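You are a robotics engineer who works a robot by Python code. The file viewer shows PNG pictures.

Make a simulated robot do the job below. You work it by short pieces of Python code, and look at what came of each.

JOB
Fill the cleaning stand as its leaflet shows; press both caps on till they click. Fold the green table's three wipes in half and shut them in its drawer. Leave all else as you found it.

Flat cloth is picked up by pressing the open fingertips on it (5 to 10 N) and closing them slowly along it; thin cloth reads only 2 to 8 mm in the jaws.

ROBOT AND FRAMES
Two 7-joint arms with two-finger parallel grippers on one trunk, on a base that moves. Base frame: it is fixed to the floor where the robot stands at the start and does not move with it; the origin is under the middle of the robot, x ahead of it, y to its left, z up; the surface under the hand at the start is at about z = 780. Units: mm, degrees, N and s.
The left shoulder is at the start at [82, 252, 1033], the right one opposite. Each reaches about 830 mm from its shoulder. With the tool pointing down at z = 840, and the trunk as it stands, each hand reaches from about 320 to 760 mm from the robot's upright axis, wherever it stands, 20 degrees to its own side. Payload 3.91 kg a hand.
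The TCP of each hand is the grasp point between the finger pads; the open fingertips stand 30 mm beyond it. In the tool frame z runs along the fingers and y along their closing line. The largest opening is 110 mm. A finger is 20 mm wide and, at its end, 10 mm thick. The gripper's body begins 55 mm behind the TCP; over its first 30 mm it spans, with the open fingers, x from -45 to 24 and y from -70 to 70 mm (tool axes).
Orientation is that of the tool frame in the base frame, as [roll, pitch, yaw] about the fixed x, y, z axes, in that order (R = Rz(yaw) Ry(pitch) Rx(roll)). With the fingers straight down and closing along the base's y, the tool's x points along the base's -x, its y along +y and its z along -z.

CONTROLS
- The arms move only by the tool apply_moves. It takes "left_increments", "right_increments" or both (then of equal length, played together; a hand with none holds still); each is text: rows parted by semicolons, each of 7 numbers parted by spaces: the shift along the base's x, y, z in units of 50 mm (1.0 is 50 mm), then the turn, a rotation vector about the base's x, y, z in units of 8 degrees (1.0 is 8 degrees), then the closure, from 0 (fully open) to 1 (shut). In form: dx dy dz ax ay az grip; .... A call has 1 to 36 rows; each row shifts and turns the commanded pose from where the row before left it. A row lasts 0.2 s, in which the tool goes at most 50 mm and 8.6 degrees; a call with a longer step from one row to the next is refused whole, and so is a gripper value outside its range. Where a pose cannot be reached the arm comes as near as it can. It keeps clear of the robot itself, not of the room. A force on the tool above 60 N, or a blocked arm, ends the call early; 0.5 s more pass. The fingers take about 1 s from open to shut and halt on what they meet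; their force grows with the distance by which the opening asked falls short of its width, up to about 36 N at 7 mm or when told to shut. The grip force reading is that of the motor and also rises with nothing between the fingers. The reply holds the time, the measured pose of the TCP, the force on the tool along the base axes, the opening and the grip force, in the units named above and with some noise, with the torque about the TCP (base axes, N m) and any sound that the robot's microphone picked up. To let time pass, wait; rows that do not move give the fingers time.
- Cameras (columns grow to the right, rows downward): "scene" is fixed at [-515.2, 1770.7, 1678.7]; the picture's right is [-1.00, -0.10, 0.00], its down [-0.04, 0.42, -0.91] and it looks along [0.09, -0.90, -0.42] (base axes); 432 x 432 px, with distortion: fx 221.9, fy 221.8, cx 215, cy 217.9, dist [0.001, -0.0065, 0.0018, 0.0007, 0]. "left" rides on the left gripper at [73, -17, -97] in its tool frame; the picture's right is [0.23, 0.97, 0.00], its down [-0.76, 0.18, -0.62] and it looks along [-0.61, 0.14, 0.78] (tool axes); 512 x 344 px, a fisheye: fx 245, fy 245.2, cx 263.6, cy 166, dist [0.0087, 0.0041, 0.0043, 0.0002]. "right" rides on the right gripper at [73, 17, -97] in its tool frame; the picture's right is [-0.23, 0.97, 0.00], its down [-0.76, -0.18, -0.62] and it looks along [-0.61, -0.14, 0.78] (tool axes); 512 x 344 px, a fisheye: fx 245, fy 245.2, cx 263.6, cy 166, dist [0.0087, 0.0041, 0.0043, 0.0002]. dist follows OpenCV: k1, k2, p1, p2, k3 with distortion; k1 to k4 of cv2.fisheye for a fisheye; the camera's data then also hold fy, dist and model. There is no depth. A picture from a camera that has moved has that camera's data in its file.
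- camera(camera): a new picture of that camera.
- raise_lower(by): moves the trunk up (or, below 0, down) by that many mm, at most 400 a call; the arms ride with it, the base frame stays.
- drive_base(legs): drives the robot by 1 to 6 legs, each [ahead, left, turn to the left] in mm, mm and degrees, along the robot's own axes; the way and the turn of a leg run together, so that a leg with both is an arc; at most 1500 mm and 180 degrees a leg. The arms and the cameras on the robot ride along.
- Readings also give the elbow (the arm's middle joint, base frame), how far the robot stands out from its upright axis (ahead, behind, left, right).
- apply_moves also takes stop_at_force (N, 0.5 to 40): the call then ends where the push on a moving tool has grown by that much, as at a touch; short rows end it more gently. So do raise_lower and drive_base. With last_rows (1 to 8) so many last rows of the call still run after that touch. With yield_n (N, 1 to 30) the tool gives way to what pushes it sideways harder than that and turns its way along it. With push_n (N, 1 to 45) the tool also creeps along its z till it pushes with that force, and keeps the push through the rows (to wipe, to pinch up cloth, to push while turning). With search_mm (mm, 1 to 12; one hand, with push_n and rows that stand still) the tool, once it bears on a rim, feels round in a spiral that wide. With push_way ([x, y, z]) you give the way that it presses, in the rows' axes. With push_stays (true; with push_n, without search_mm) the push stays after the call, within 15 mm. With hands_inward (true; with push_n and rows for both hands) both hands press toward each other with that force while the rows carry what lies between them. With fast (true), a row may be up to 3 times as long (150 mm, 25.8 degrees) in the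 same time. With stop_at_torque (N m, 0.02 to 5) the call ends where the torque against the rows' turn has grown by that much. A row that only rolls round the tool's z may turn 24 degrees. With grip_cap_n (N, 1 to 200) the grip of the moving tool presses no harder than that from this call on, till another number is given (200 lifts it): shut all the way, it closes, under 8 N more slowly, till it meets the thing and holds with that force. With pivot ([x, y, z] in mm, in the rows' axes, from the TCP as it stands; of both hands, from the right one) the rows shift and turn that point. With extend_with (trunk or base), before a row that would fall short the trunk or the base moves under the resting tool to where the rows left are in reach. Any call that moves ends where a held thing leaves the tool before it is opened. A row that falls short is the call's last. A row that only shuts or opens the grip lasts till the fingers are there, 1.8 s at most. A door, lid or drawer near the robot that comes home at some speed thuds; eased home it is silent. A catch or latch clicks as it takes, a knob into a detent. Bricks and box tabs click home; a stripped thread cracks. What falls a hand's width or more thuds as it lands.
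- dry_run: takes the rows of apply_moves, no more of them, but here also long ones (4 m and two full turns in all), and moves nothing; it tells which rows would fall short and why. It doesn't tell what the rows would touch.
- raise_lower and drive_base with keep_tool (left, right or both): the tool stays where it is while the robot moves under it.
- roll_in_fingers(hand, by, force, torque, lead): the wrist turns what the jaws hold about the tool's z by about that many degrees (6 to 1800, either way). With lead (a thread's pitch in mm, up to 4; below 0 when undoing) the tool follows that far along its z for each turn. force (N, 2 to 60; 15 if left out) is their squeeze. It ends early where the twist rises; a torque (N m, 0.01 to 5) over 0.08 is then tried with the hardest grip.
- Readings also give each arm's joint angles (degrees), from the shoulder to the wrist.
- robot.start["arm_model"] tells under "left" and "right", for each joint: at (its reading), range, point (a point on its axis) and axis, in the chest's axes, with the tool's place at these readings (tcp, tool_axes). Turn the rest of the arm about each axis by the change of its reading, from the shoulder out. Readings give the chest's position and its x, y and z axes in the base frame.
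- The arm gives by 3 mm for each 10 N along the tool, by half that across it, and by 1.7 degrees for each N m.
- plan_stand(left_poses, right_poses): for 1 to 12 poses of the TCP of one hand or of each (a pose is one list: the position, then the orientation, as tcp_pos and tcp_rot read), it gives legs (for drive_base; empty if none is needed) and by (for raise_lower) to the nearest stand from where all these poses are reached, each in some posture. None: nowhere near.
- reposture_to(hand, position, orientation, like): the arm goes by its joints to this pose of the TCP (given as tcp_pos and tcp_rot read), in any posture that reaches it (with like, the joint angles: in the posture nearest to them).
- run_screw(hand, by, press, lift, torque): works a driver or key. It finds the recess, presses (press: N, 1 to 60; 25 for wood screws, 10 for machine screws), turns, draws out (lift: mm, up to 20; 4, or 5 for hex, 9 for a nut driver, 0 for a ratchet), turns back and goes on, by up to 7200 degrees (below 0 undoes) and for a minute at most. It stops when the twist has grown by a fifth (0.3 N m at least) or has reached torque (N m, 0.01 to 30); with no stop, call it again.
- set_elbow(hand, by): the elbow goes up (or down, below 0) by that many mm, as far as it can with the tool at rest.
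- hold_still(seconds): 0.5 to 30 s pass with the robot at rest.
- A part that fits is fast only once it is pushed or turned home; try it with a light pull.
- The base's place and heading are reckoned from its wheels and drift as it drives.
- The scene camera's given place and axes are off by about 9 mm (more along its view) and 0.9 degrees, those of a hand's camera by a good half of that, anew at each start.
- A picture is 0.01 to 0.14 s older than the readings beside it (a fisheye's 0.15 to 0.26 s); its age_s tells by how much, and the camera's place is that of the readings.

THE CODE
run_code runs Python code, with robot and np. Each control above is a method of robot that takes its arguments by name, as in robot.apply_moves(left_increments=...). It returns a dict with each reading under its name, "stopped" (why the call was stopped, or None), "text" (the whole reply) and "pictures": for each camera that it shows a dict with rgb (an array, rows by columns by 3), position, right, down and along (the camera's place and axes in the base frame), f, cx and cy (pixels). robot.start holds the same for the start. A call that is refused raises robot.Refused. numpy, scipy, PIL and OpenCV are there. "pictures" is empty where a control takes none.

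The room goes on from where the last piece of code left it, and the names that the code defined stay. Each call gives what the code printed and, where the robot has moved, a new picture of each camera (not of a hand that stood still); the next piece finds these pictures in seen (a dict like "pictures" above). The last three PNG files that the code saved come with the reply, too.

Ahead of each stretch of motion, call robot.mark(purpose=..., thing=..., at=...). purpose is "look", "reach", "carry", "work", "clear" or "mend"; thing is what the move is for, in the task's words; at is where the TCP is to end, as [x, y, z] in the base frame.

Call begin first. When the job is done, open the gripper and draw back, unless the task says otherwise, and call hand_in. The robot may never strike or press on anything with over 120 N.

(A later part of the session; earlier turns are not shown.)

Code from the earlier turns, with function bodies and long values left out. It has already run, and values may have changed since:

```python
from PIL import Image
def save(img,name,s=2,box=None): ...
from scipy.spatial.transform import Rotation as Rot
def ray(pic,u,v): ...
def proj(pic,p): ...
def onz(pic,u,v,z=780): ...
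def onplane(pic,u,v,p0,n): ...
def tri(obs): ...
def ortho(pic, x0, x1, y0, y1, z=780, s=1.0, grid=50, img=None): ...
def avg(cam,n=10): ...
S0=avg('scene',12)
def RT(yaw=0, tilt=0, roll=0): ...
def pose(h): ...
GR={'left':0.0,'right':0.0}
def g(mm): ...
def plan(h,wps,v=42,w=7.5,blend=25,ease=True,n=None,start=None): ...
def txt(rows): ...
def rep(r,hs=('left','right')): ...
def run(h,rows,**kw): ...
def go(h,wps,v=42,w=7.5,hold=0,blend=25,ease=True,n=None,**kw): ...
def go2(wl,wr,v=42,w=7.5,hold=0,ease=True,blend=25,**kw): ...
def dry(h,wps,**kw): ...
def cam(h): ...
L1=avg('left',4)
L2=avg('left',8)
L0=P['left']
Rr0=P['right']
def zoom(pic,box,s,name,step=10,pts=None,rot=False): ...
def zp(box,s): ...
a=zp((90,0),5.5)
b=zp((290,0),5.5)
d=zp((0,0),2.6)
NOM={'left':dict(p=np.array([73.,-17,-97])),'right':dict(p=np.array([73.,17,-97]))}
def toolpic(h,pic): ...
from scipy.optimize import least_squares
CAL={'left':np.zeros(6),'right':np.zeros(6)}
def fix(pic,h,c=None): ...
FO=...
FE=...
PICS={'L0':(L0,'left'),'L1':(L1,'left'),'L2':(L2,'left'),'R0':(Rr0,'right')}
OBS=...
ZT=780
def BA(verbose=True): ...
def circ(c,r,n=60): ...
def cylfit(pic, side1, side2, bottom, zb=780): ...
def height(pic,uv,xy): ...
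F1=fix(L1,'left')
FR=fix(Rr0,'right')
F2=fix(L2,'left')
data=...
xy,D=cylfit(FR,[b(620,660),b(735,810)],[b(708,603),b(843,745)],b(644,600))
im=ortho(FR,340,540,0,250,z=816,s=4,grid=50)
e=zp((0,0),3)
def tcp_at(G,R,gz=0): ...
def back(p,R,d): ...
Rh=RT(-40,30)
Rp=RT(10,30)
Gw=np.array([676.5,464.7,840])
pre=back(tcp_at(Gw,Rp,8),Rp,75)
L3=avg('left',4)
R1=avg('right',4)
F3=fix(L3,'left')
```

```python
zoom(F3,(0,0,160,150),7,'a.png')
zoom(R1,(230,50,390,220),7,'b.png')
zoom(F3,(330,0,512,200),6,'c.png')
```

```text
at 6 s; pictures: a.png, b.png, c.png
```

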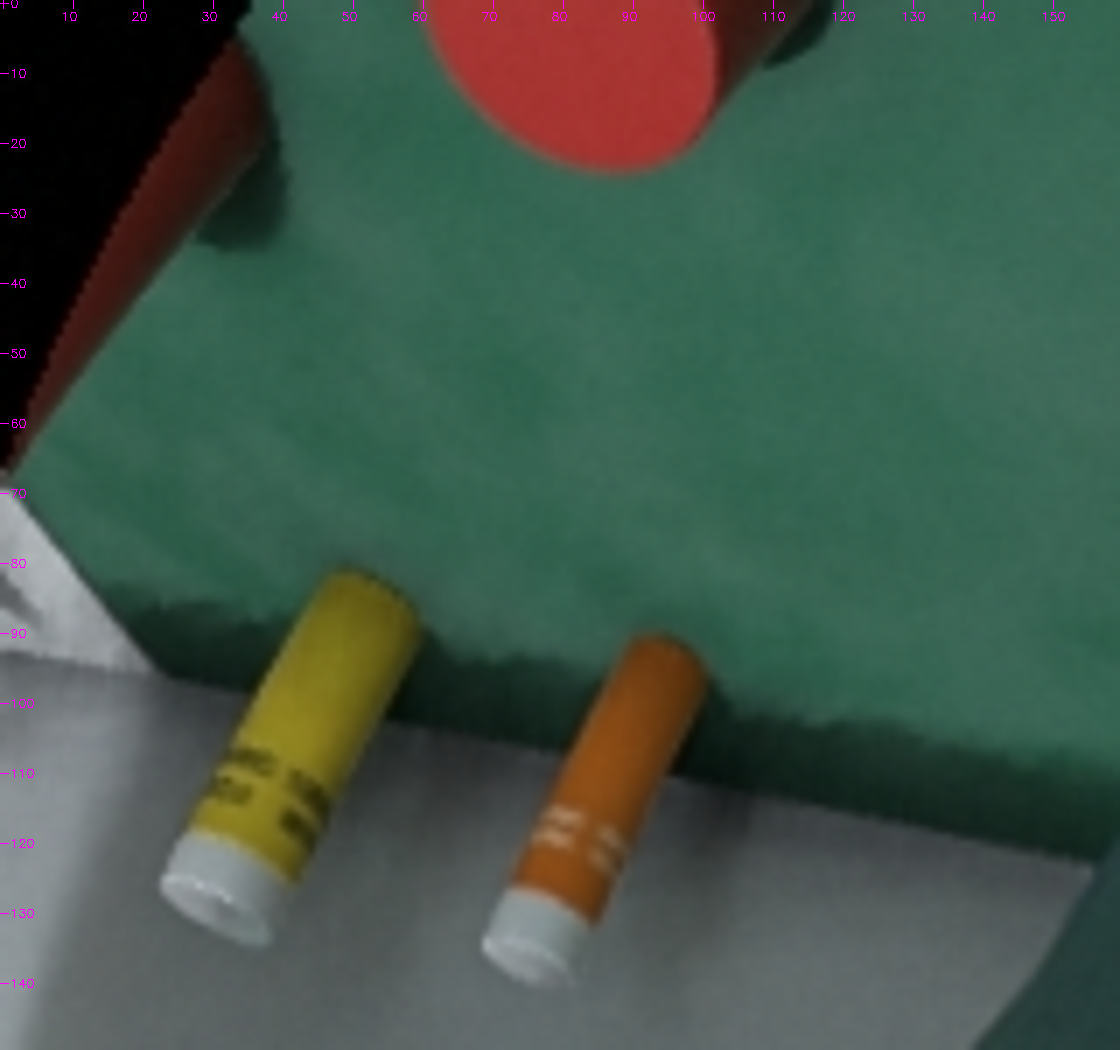

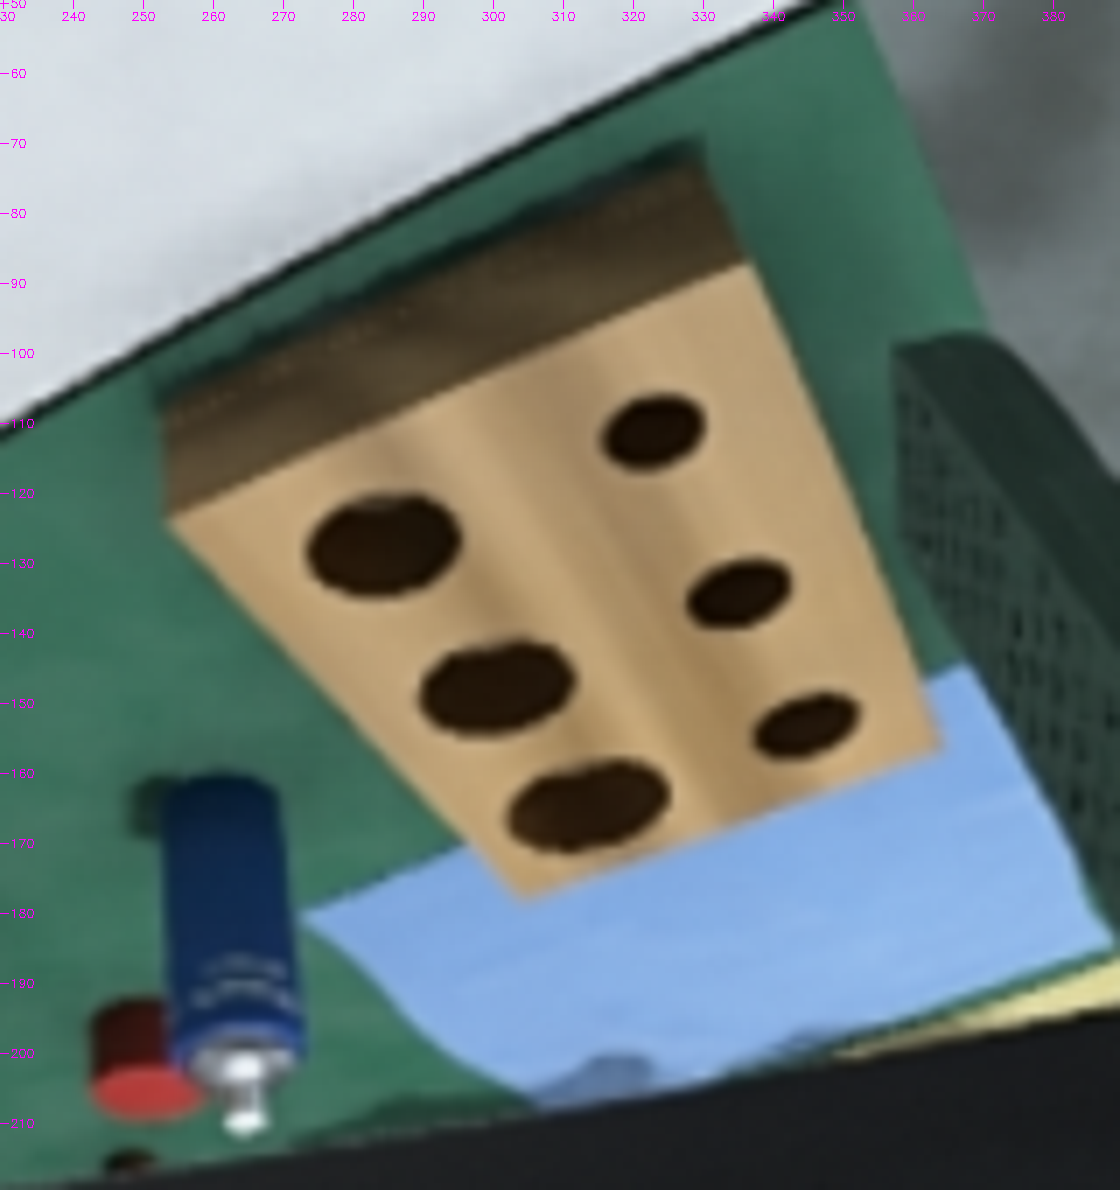

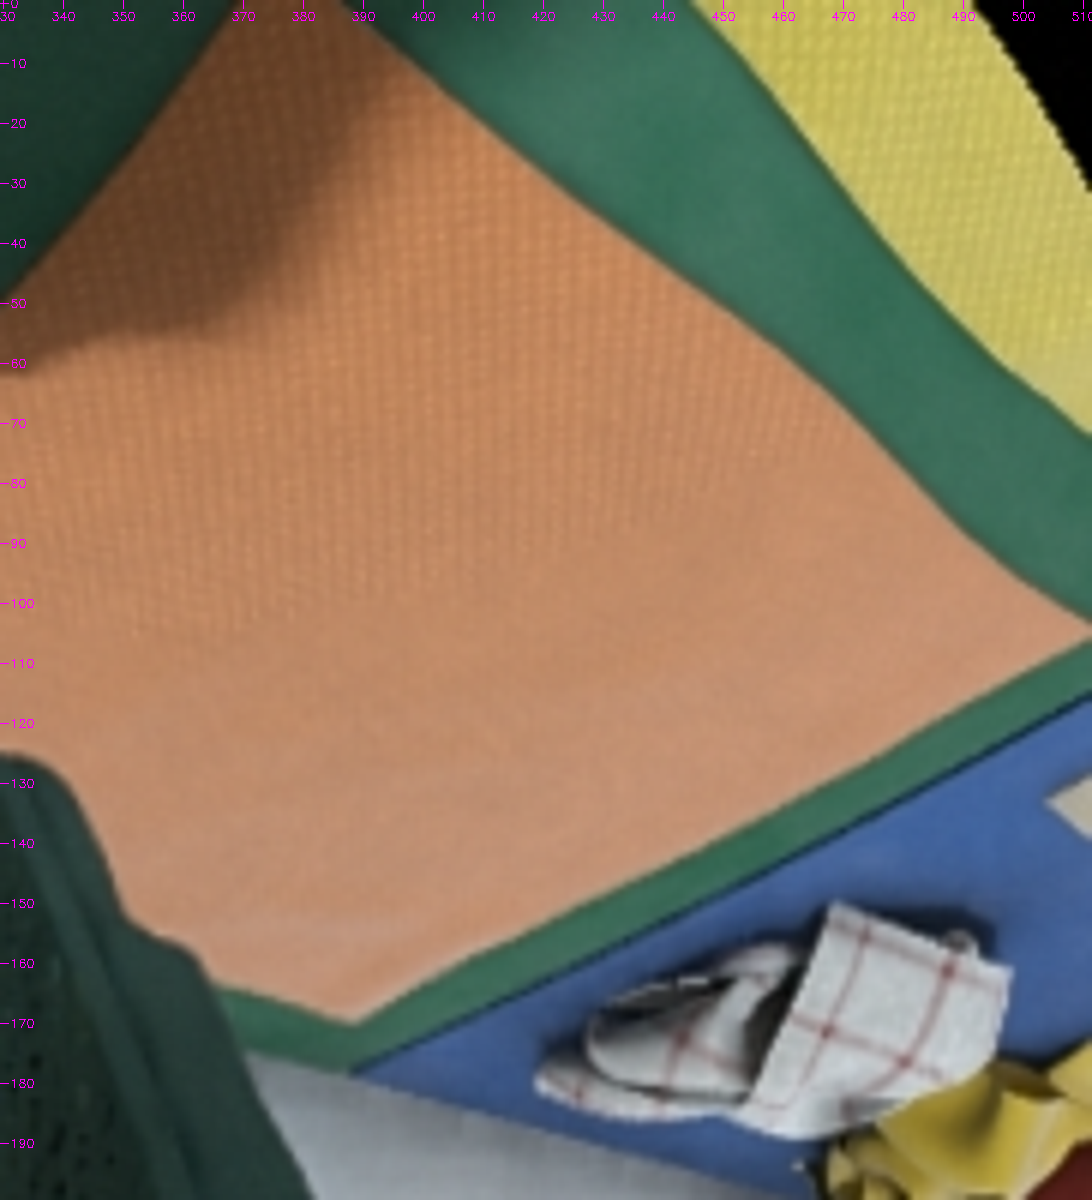

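```python
PICS['L3']=(L3,'left');PICS['R1']=(R1,'right')
z3=zp((120,0),5);z4=zp((0,0),7);z5=zp((230,50),7);z6=zp((330,0),6)
OBS['h_red'].append(('R1',z5(588,806)));OBS['h_blue'].append(('R1',z5(497,688)));OBS['h_white'].append(('R1',z5(383,545)));OBS['h_orange'].append(('R1',z5(653,431)))
OBS['h_brown']=[('R0',b(544,120)),('R1',z5(739,593))];OBS['h_yellow']=[('R0',b(769,102)),('R1',z5(806,725))]
OBS['cFL'].append(('R1',z5(524,903)));OBS['cFR'].append(('R1',z5(166,521)))
OBS['redcap'].append(('R1',z5(146,1092)));OBS['bluenoz'].append(('R1',z5(245,1123)))
OBS['t_bl2']=[('R0',b(836,642)),('R1',z5(298,914))]
OBS['t_or2'].append(('L3',z3(742,679)))
OBS['t_or4']=[('L3',z6(354,1026)),('L1',d(1050,400))]
OBS['whitetop']=[('L1',a(1307,597)),('L3',z3(705,605))]
OBS['orangetop']=[('L1',a(566,777)),('L3',z4(527,958))]
FO['left']+=[((10,-35,30),z3(419,490)),((10,35,30),z3(1032,624)),((-10,35,30),z3(981,751))]
FE['left']+=[((-10,-35),z3(269,965)),((-10,35),z3(1067,1095))]
import inspect
def BA(verbose=True):
    global ZT
    names=list(OBS); pk=list(PICS)
    x0=[*CAL['left'],*CAL['right'],0,0]+[0]*(6*len(pk))
    for n in names: x0+=list(tri([(fix(*PICS[k]),*uv) for k,uv in OBS[n]])[0])
    x0+=[0,0,0,0,0,0,ZT]
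    o=14+6*len(pk)
    def res(x):
        C={'left':x[:6],'right':x[6:12]}; out=[]
        for h in C:
            out+=list(C[h]/np.array([2.5,2.5,4,.35,.35,.35]))
            tp=fix(toolpic(h,PICS['L0' if h=='left' else 'R0'][0]),h,C[h])
            for p,uv in FO[h]:
                p=np.array(p,float); p[1]+=np.sign(p[1])*x[12]; p[2]+=x[13]
                out+=list((proj(tp,p)[0]-uv)/0.6)
            for (px,py),uv in FE[h]:
                py=py+np.sign(py)*x[12]
                dd=ray(tp,*uv); n=np.cross(dd,[0,0,1]); n/=np.linalg.norm(n)
                out.append((np.array([px,py,0])-tp['position'])@n/0.4)
        out+=[x[12]/1.0,x[13]/0.7]
        FP={}
        for i,k in enumerate(pk):
            e=x[14+6*i:20+6*i]; FP[k]=fix(fix(PICS[k][0],PICS[k][1],C[PICS[k][1]]),None,e)
            if PICS[k][1]=='right': FP[k]['position']=FP[k]['position']+x[-7:-4]
            out+=list(e/np.array([1.0,1.0,1.0,.15,.15,.15]))
        out+=list(x[-7:-1]/3.5)
        for i,n in enumerate(names):
            p=x[o+3*i:o+3*i+3]
            for k,uv in OBS[n]: out+=list((proj(FP[k],p)[0]-uv)/0.5)
            if n.startswith('t_'): out.append((p[2]-x[-1]-1)/1)
        out.append((x[-1]-780)/6)
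        return np.array(out)
    s=least_squares(res,np.array(x0,float)); x=s.x
    CAL['left']=x[:6];CAL['right']=x[6:12];ZT=x[-1]
    W={n:x[o+3*i:o+3*i+3] for i,n in enumerate(names)}
    if verbose:
        print('cost',2*s.cost,len(s.fun),'max',np.abs(s.fun).max()); print(x[:6].round(2),x[6:12].round(2),x[12:14].round(2),'Roff',x[-7:-4].round(1),'ZT',ZT)
        for i,k in enumerate(pk): print(k,x[14+6*i:20+6*i].round(2))
        for n in names: print(n,W[n].round(1))
    return W
W=BA()
F3=fix(L3,'left')
xy,D=cylfit(F3,[z3(672,215),z3(613,450)],[z3(864,225),z3(840,470)],z3(772,122),ZT);print(xy,D,height(F3,z3(705,605),xy),height(F3,z3(727,474),xy))
xy,D=cylfit(F3,[z4(320,595),z4(190,825)],[z4(422,635),z4(303,878)],z4(378,578),ZT);print('yellow',xy,D,height(F3,z4(216,908),xy))
xy,D=cylfit(F3,[z4(622,655),z4(512,880)],[z4(708,690),z4(602,920)],z4(672,637),ZT);print('orange',xy,D,height(F3,z4(527,958),xy))
```

```text
cost 49.20251556757622 197 max 1.8817948910683888
[ 1.88  3.38  4.82  0.24  0.05 -0.37] [-1.5   0.58 -0.49 -0.07 -0.33 -0.1 ] [1.53 0.1 ] Roff [ 0.7 -1.1 -2.8] ZT 778.0821143344285
L0 [ 0.06  0.3  -0.07 -0.07 -0.03 -0.12]
L1 [ 0.35 -0.87 -0.6   0.28  0.06  0.05]
L2 [-0. -0.  0. -0.  0.  0.]
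R0 [-0.17 -0.23  0.25 -0.   -0.05  0.01]
L3 [-0.44  0.7   0.45 -0.14 -0.03 -0.03]
R1 [-0.06  0.17  0.04 -0.02  0.01  0.04]
h_red [465.  183.6 813.9]
h_blue [468.1 118.5 814.6]
h_white [471.   55.9 814.7]
h_orange [406.6  52.7 814.9]
cFL [498.6 221.8 815.2]
cFR [508.2  23.5 814.9]
redcap [668.2 291.3 802.8]
bluenoz [574.5 176.4 881.3]
browntop [741.3 401.2 851.8]
t_or1 [587.2 510.4 779.2]
t_or2 [841.5 528.4 779.1]
t_bl [564.5 491.  779. ]
t_ye [558.5 511.5 779.2]
t_ye2 [538.8 752.1 779.1]
t_or3 [567.7 749.7 779. ]
h_brown [403.7 115.8 814.1]
h_yellow [400.7 181.7 812.9]
t_bl2 [583.  247.  778.9]
t_or4 [826.1 772.8 779.1]
whitetop [669.3 462.7 872.3]
orangetop [856.3 252.3 853.2]
[671.4031409  464.04467003] 33.79703397505014 869.2850168405594 845.6372128253346
yellow [863.08901275 166.03293801] 28.367405380298617 857.7056187108636
orange [856.19102389 252.57926572] 21.392393887661445 851.5370611661136
at 6 s; pictures: none, as the robot has not moved
```

```python
Gw=np.array([671,464,838.])
T=tcp_at(Gw,Rp,8)
robot.mark(purpose='reach',thing='white bottle',at=list(T.round()))
rows=plan('left',[(T,Rp,g(52))],v=30)
rows+=[[0,0,0,0,0,0,g(52)],[0,0,0,0,0,0,1]]
r=run('left',rows,grip_cap_n=16)
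L4=avg('left',4);F4=fix(L4,'left')
zoom(F4,(150,0,380,230),5,'a.png',pts=np.vstack([circ([671,464,778],16.7),circ([671,464,845],16.7),circ([671,464,869],8)]))
```

```text
t=8.7 stopped: None | left joints allow a turn about the tool's z of: [210.0, -140.0]
  left [666.2, 463.7, 845.4] [-179.9, 30.3, -170.0] F [1.6, -0.1, 1.6] M [0.02, 0.29, 0.03] gap 32.0 gf 12.6 elb [273.0, 525.3, 1015.0] J [118.2, 60.0, -85.4, 80.3, 70.8, -63.3, 34.3]
at 9 s; pictures: scene, left, a.png
```

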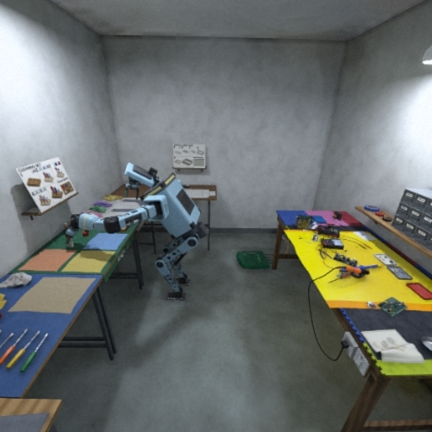

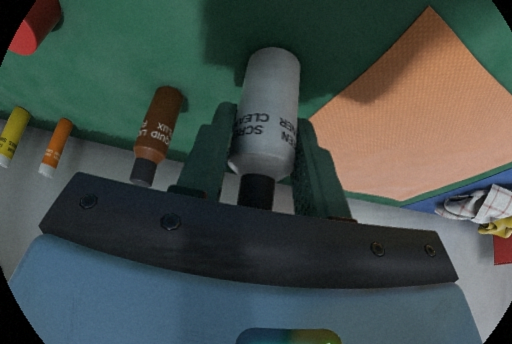

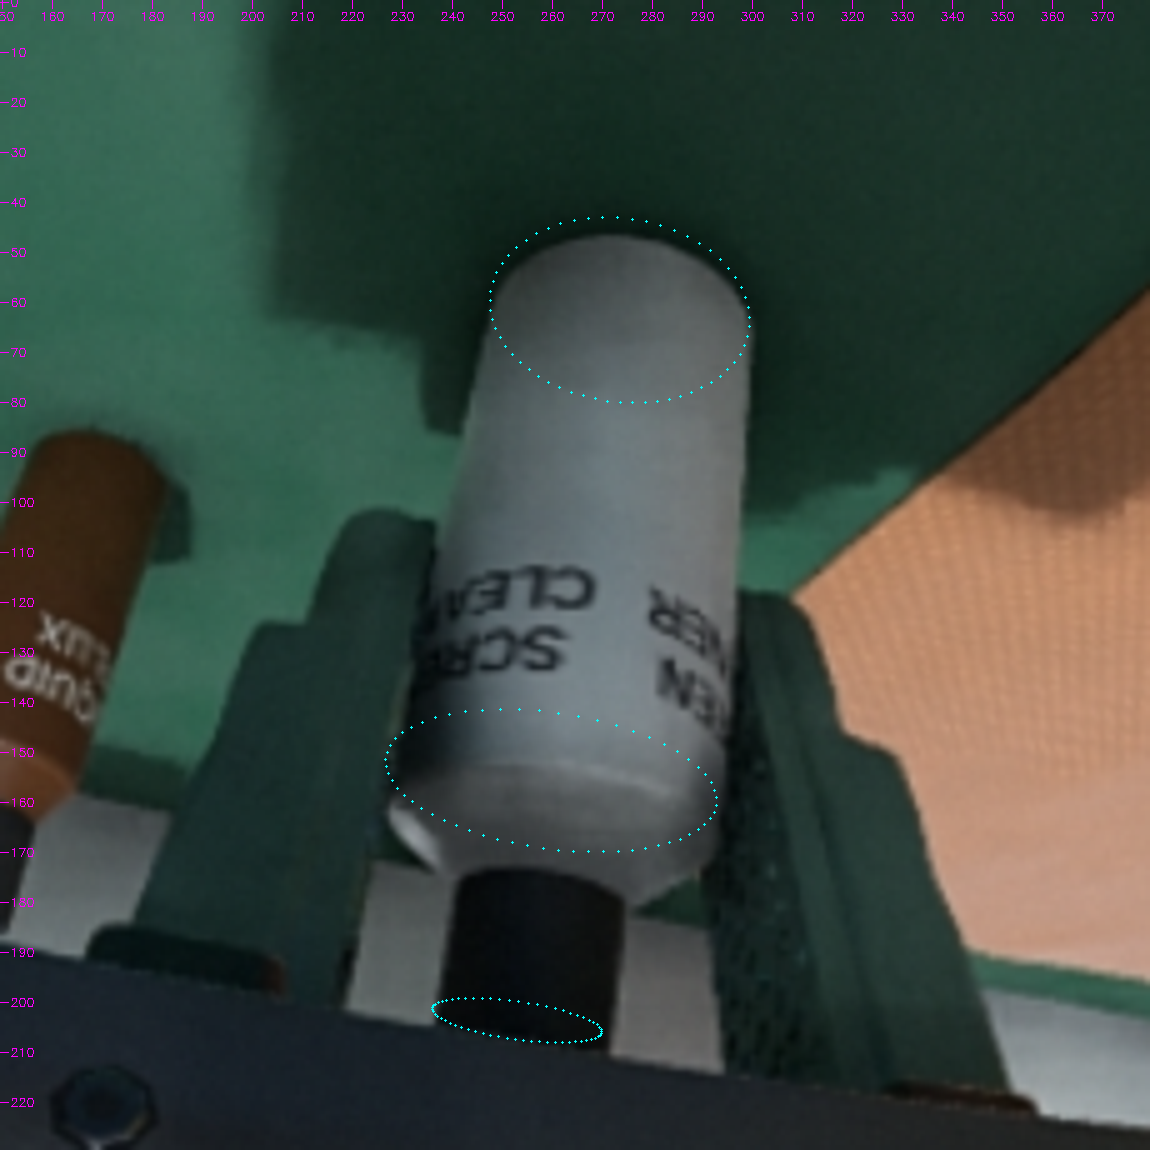

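```python
def cres(pic,uv,c,r):
    # distance (px) from the projected level circle
    t=np.linspace(0,2*np.pi,721); q=proj(pic,np.stack([c[0]+r*np.cos(t),c[1]+r*np.sin(t),np.full(721,c[2])],1))
    out=[]
    for p in uv:
        i=np.argmin(np.sum((q[:-1]-p)**2,1)); tg=q[i+1]-q[i-1 if i>0 else -2]; tg/=np.linalg.norm(tg); dd=p-q[i]
        out.append(tg[0]*dd[1]-tg[1]*dd[0])
    return out
def sres(pic,uv,c,r):
    out=[]
    for p in uv:
        dd=ray(pic,*p); n=np.array([-dd[1],dd[0]]); n/=np.linalg.norm(n); v=np.array(c[:2])-pic['position'][:2]
        out.append((abs(v@n)-r)/np.linalg.norm(v)*np.hypot(dd[0],dd[1])*245)
    return out
def fitcyl(views,x0,prior=None):
    # x: cx,cy,r,z0,z1 ; views: (pic,side pts,foot pts,shoulder pts)
    def f(x):
        o=[]
        for pic,s,b0,b1 in views:
            o+=sres(pic,s,x,x[2])+cres(pic,np.array(b0),[x[0],x[1],x[3]],x[2])+cres(pic,np.array(b1),[x[0],x[1],x[4]],x[2])
        if prior: o+=prior(x)
        return np.array(o)
    s=least_squares(f,np.array(x0,float)); print(s.x.round(2),'rms',np.sqrt(np.mean(s.fun**2)).round(2)); return s.x
z7=zp((150,0),5)
F1=fix(L1,'left')
V4=(F4,[z7(486,330),z7(437,520),z7(752,340),z7(741,580),z7(390,808)],[z7(615,233)],[z7(530,762)])
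V3=(F3,[z3(672,215),z3(613,450),z3(864,225),z3(840,470)],[z3(772,122)],[z3(715,404)])
V1=(F1,[a(1236,415),a(1244,540),a(1338,400),a(1359,535)],[a(1284,361)],[a(1298,503)])
fitcyl([V4,V3],[671,464,17,778,848]);fitcyl([V4,V3,V1],[671,464,17,778,848]);fitcyl([V3,V1],[671,464,17,778,848])
fitcyl([V4],[671,464,17,778,848],lambda x:[(x[3]-778.5)*5])
```

```text
[663.43 462.15  15.59 788.54 853.12] rms 0.75
[669.59 463.91  16.47 782.04 850.2 ] rms 1.22
[678.87 466.21  17.63 769.75 841.38] rms 0.98
[672.93 465.36  16.99 778.5  849.08] rms 0.66
at 9 s; pictures: none, as the robot has not moved
```

```python
def campose(h,pic=None):
    pic=pic or cam(h)
    A=np.array([pic['right'],pic['down'],pic['along']])
    R=Rot.from_matrix(A.T@NOM[h]['A']); return pic['position']-R.apply(NOM[h]['p']),R
for pic in (L3,L4):
    p,R=campose('left',pic);print(p.round(1),R.as_euler('xyz',degrees=True).round(2))
def pose(h): return campose(h)
p,R=pose('left')
def inhand(pt,h='left'):
    p,R=pose(h); return R.inv().apply(np.array(pt,float)-p), R
def place(ih,pt,dyaw):
    Rn=Rot.from_euler('z',dyaw,degrees=True)*ih[1]; return np.array(pt,float)-Rn.apply(ih[0]),Rn
IH=inhand([671.5,464.7,779.5]);print(IH[0])
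T,Rh=place(IH,[471,56,826],-50)
robot.mark(purpose='carry',thing='white bottle',at=list((T-[0,0,41]).round()))
r=go('left',[(p+[-10,-3,45],None,1,30),([490,310,925],RT(-15,30),1),(T+[0,8,25],Rh,1),(T,Rh,1,20)],hold=1)
L5=avg('left',4);F5=fix(L5,'left');R2=avg('right',4);FR2=fix(R2,'right')
zoom(F5,(130,0,420,200),5,'a.png',pts=np.vstack([circ([471,56,815],17.6),circ([471,56,826],16.7)]))
zoom(FR2,(230,70,390,220),7,'b.png',pts=np.vstack([circ([470.3,57,817.7],17.6),circ([470.3,57,828.7],16.7)]))
```

```text
[636.4 457.  911.5] [-179.93   29.69 -170.  ]
[666.4 463.7 845.4] [-179.86   30.28 -169.92]
[28.72651736  0.20497187 59.56245133]
t=12.3 stopped: None | left joints allow a turn about the tool's z of: [230.0, -140.0]
  left [467.9, 59.0, 891.4] [180.0, 30.0, 140.2] F [0.6, -0.5, 1.2] M [0.15, 0.17, 0.01] gap 31.6 gf 13.7 elb [366.9, 426.8, 1038.0] J [124.5, 36.7, -86.1, 126.9, 69.3, -74.3, 53.2]
at 12 s; pictures: scene, left, a.png, b.png
```

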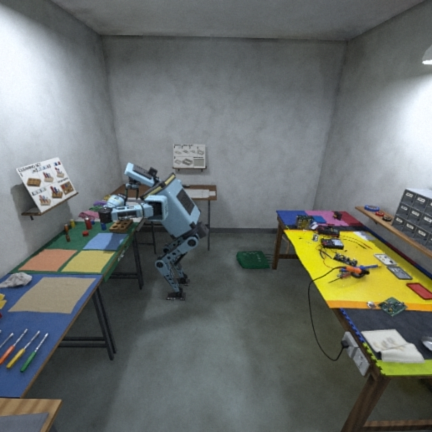

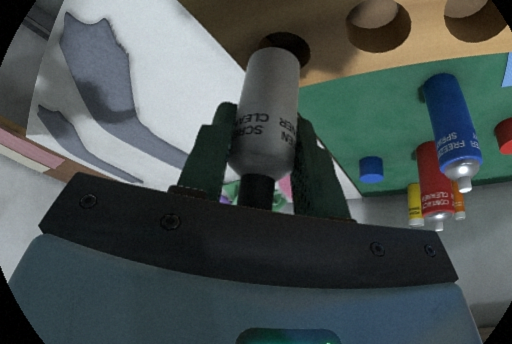

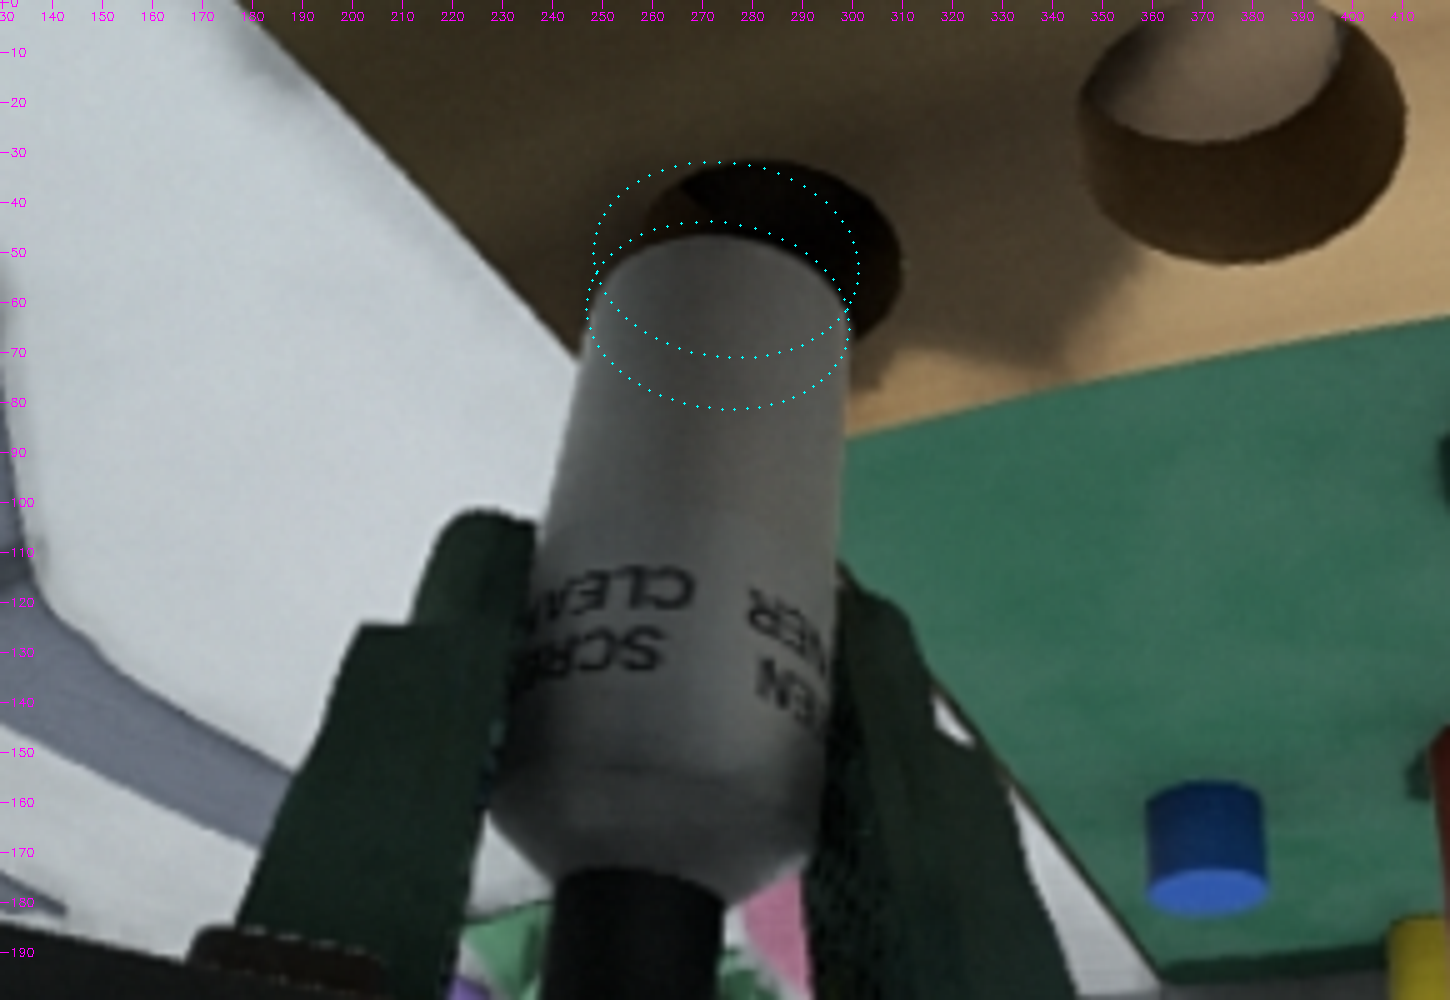

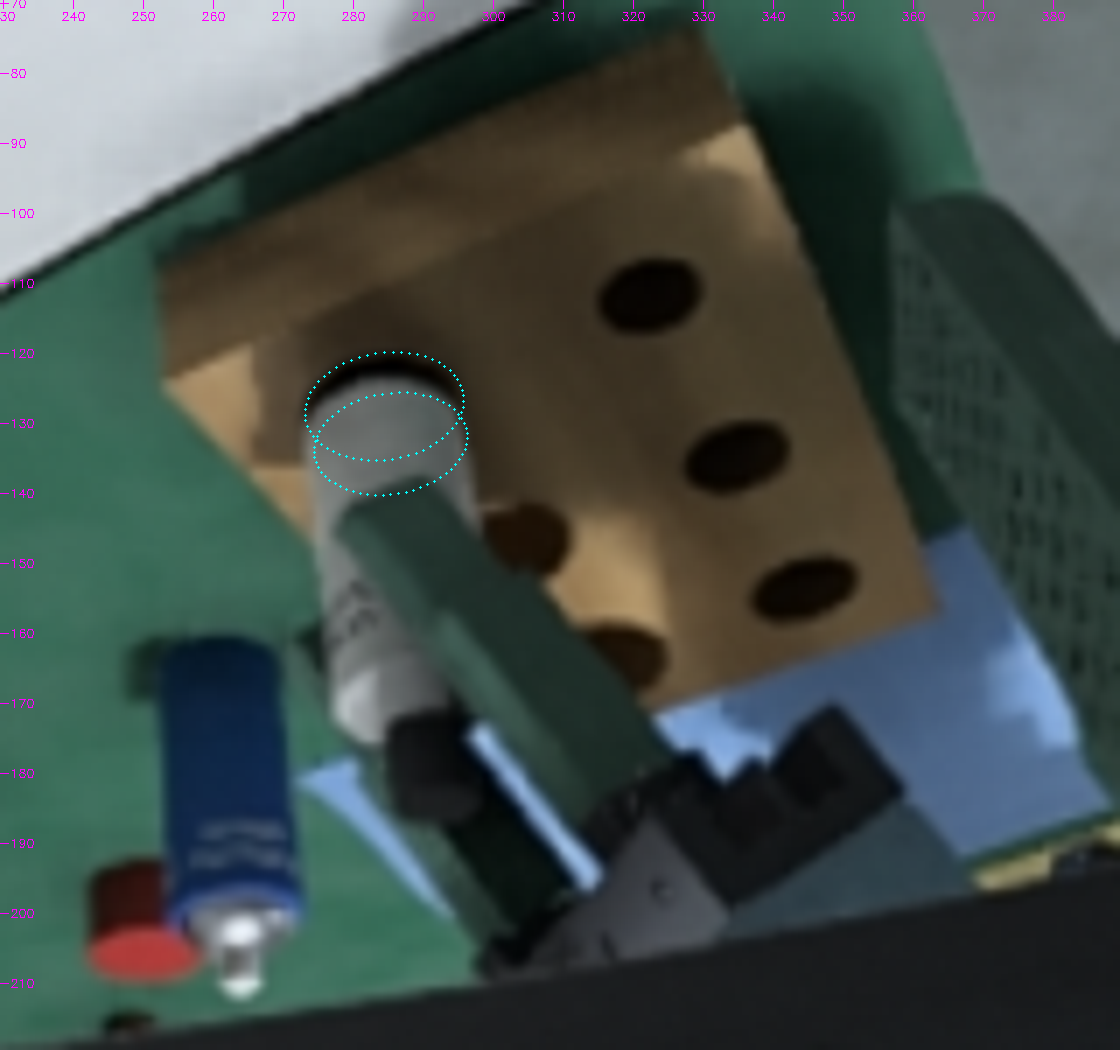

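```python
def fithole(pic,uv,c0,r=None,z=None):
    def f(x):
        rr=x[3] if r is None else r; zz=x[2] if z is None else z
        return np.array(cres(pic,np.array(uv),[x[0],x[1],zz],rr)+[1e-3*(x[2]-c0[2]),1e-3*(x[3]-15)])
    s=least_squares(f,[*c0,r or 15]); x=s.x
    return np.array([x[0],x[1],x[2] if z is None else z,x[3] if r is None else r]).round(2),np.sqrt(np.mean(s.fun**2)).round(2)
z8=zp((130,0),5);z9=zp((230,70),7)
hw=[z8(*p) for p in [(648,215),(690,171),(760,158),(830,175),(885,220),(903,275),(880,325),(858,341)]]
hb=[z8(*p) for p in [(1078,115),(1100,50),(1160,3),(1365,15),(1400,70),(1407,130),(1370,210),(1300,254),(1230,264),(1150,240),(1095,190)]]
print(fithole(F5,hw,[471,56,815],z=815),fithole(F5,hw,[471,56,815],r=17.7))
print(fithole(F5,hb,[468,118,815],z=815),fithole(F5,hb,[468,118,815],r=20.2))
# right view: bottle side lines relative to the hole
def az(pic,uv): return np.arctan2(*ray(pic,*uv)[1::-1])
o=FR2['position']
hl=fithole(FR2,[z9(*p) for p in [(306,412),(330,372),(385,353),(440,366),(462,398)]],[470,57,817.7],r=17.7,z=817.7);print(hl)
hz=np.arctan2(hl[0][1]-o[1],hl[0][0]-o[0]);D=np.hypot(*(hl[0][:2]-o[:2]));print('az',np.degrees(hz),D)
for l,r_ in (((303,445),(468,440)),((330,700),(None)),):
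    print('left edge',(az(FR2,z9(*l))-hz)*D, 'right edge',(az(FR2,z9(*r_))-hz)*D if r_ else '')
print((az(FR2,z9(473,500))-hz)*D)
print(pose('left'))
```

```text
(array([473.02,  61.29, 815.  ,  17.84]), np.float64(0.37)) (array([472.27,  61.71, 815.98,  17.7 ]), np.float64(0.37))
(array([469.06, 124.83, 815.  ,  20.48]), np.float64(0.51)) (array([467.79, 124.7 , 816.74,  20.2 ]), np.float64(0.51))
(array([470.67,  57.34, 817.7 ,  17.7 ]), np.float64(0.14))
az 72.15687519888438 282.42000852156326
left edge -18.642930519108525 right edge 16.873526003523782
left edge -19.314749724612618 right edge 
15.437043470262365
(array([468.58619521,  58.73583271, 891.57892375]), Rotation.from_matrix(array([[-6.65375321e-01,  6.39563963e-01,  3.85011193e-01],
                            [ 5.53904371e-01,  7.68737714e-01, -3.19737822e-01],
                            [-5.00465413e-01,  5.13726549e-04, -8.65756378e-01]])))
at 12 s; pictures: none, as the robot has not moved
```

```python
p,R=pose('left')
robot.mark(purpose='carry',thing='white bottle',at=list((p+[1,5.8,-41]).round()))
rows=[[1/50,5.8/50,-2/50,0,0,0,1]]+[[0,0,-4/50,0,0,0,1]]*11
r=run('left',rows,stop_at_force=4)
```

```text
t=15.2 stopped: stopped in row 12 (left hand): the force on the tool changed by as much as was asked; the commanded pose now lies on the row's line, as far along as the tool got | left joints allow a turn about the tool's z of: [250.0, -150.0] stopped in row 12 (left hand): the force on the tool changed by as much as was asked; the commanded pose now lies on the row's line, as far along as the tool got
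  left [468.7, 64.8, 855.0] [180.0, 30.1, 140.2] F [0.8, -0.3, 2.0] M [0.15, 0.15, 0.01] gap 31.6 gf 14.0 elb [362.0, 432.0, 1014.1] J [120.0, 37.8, -88.3, 127.3, 63.4, -72.2, 53.1]
at 15 s; pictures: scene, left
```

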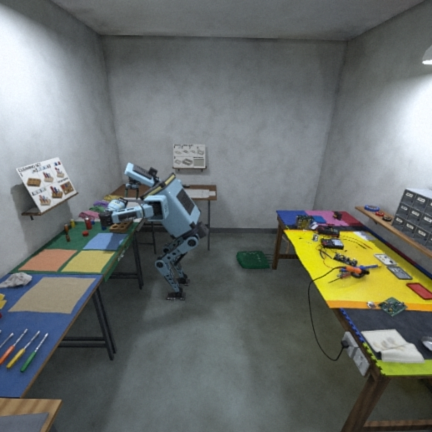

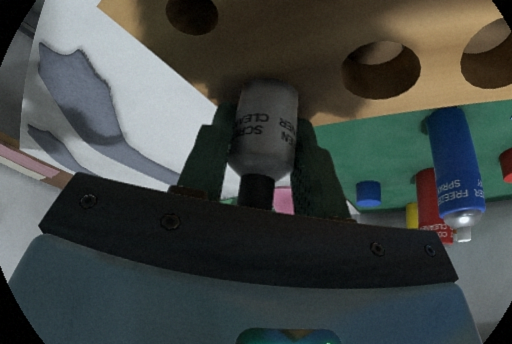

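```python
L6=avg('left',4);F6=fix(L6,'left')
print(fithole(F5,[z8(*p) for p in [(1100,108),(1150,135),(1200,143),(1270,127),(1320,85),(1342,40)]],[468,124,788],r=20.3))
zoom(F6,(150,0,512,250),4,'a.png',pts=np.vstack([circ([468.4,124.8,816],20.3),circ([465,190,816],23.8),circ([407,58,816],11.5),circ([573.5,180,779],18),circ([573.5,180,861],18)]))
zoom(F5,(330,40,512,250),5,'b.png',pts=np.vstack([circ([573.5,180,779],18),circ([573.5,180,861],18),circ([574.5,176.4,881],4)]))
```

```text
(array([474.64, 124.52, 780.84,  20.3 ]), np.float64(0.1))
at 15 s; pictures: a.png, b.png
```

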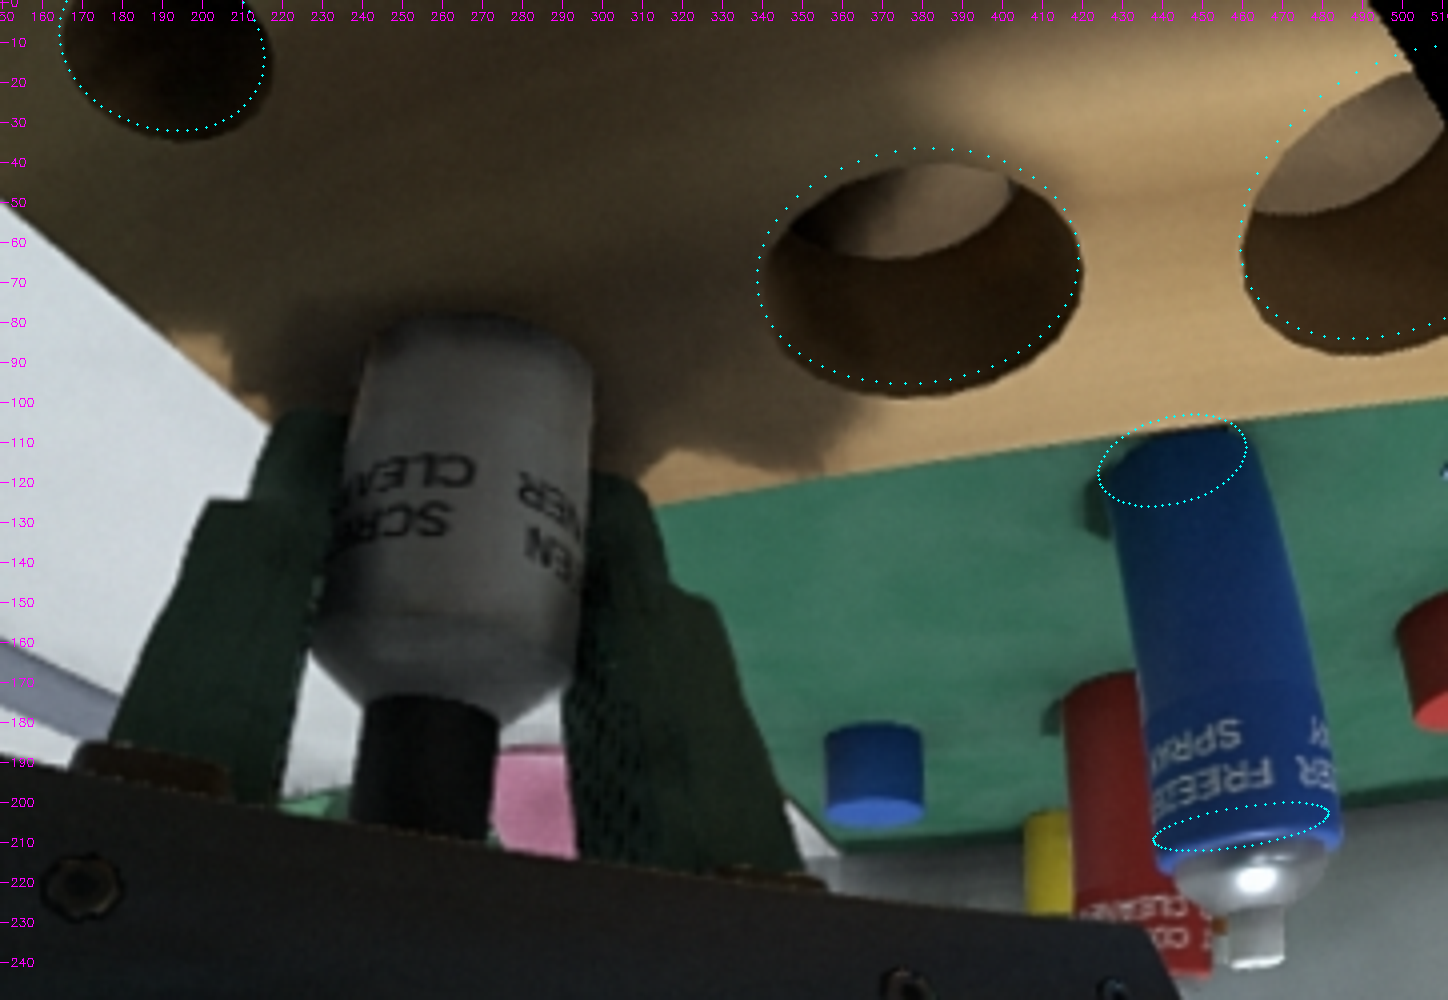

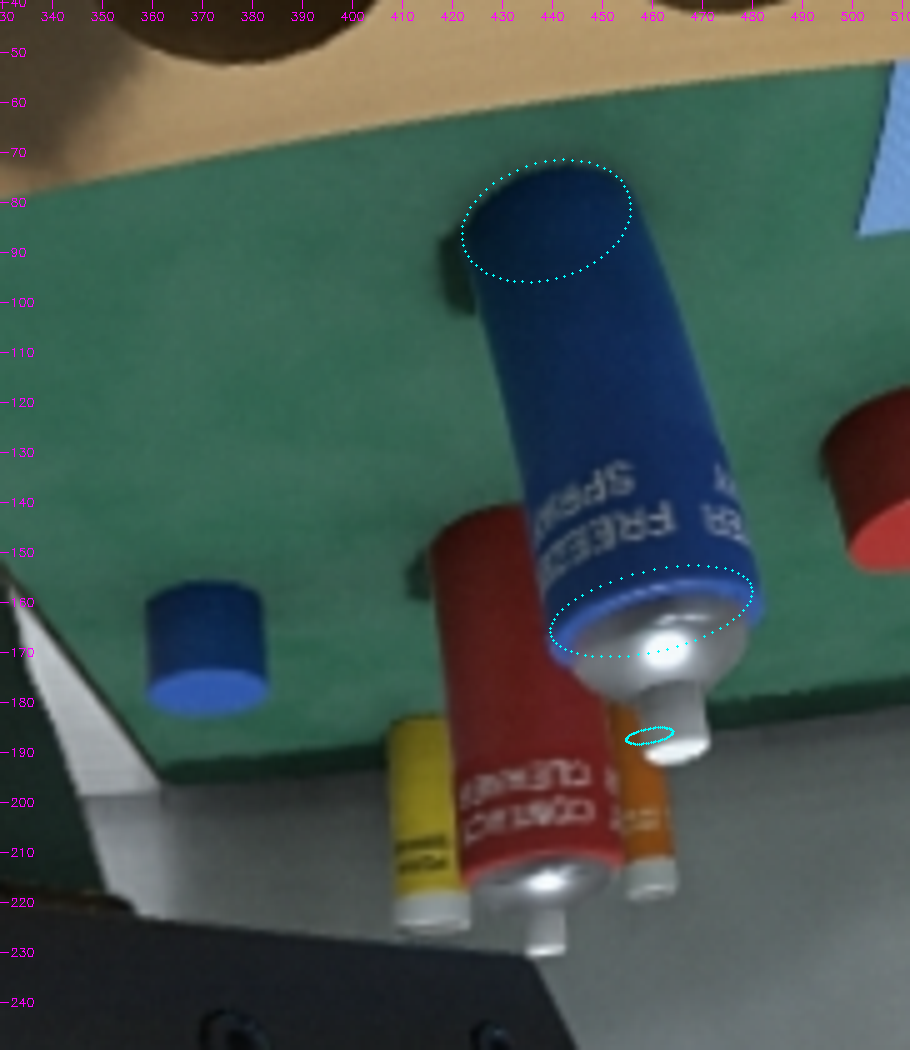

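```python
p,R=pose('left')
robot.mark(purpose='clear',thing='white bottle',at=list((p+[-10,10,65]).round()))
rows=[[0,0,0,0,0,0,g(50)]]
GR['left']=g(50)
Rb=RT(-28,30);Gb=np.array([572.5,181.5,845]);Tb=tcp_at(Gb,Rb,5)
rows+=plan('left',[(p+[-10,10,68],None,g(58),32)])
r=run('left',rows)
robot.mark(purpose='reach',thing='blue can',at=list(Tb.round()))
r=go('left',[([505,180,928],Rb,g(66)),(back(Tb,Rb,62),Rb,g(66),30)],hold=1)
L7=avg('left',4);F7=fix(L7,'left')
zoom(F7,(130,0,420,220),5,'a.png',pts=np.vstack([circ([572.5,181.5,780],18.7),circ([572.5,181.5,864],18.7),circ([572.5,181.5,885],5)]))
save(cam('right')['rgb'],'b.png',5,(230,60,390,220))
```

```text
t=16.9 stopped: None | left joints allow a turn about the tool's z of: [230.0, -130.0]
  left [458.2, 75.1, 922.7] [180.0, 30.1, 139.9] F [0.7, -0.4, 1.6] M [0.12, 0.18, 0.0] gap 56.8 gf 0.1 elb [356.9, 440.9, 1047.9] J [126.2, 39.6, -81.6, 129.3, 74.4, -77.2, 51.4]
t=18.6 stopped: None | left joints allow a turn about the tool's z of: [210.0, -130.0]
  left [542.9, 198.3, 903.0] [-179.6, 30.1, 152.2] F [0.7, -0.5, 1.7] M [0.12, 0.19, 0.01] gap 64.4 gf 0.0 elb [299.3, 506.0, 1035.0] J [123.2, 54.5, -83.0, 118.5, 74.8, -71.5, 38.3]
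at 19 s; pictures: scene, left, a.png, b.png
```

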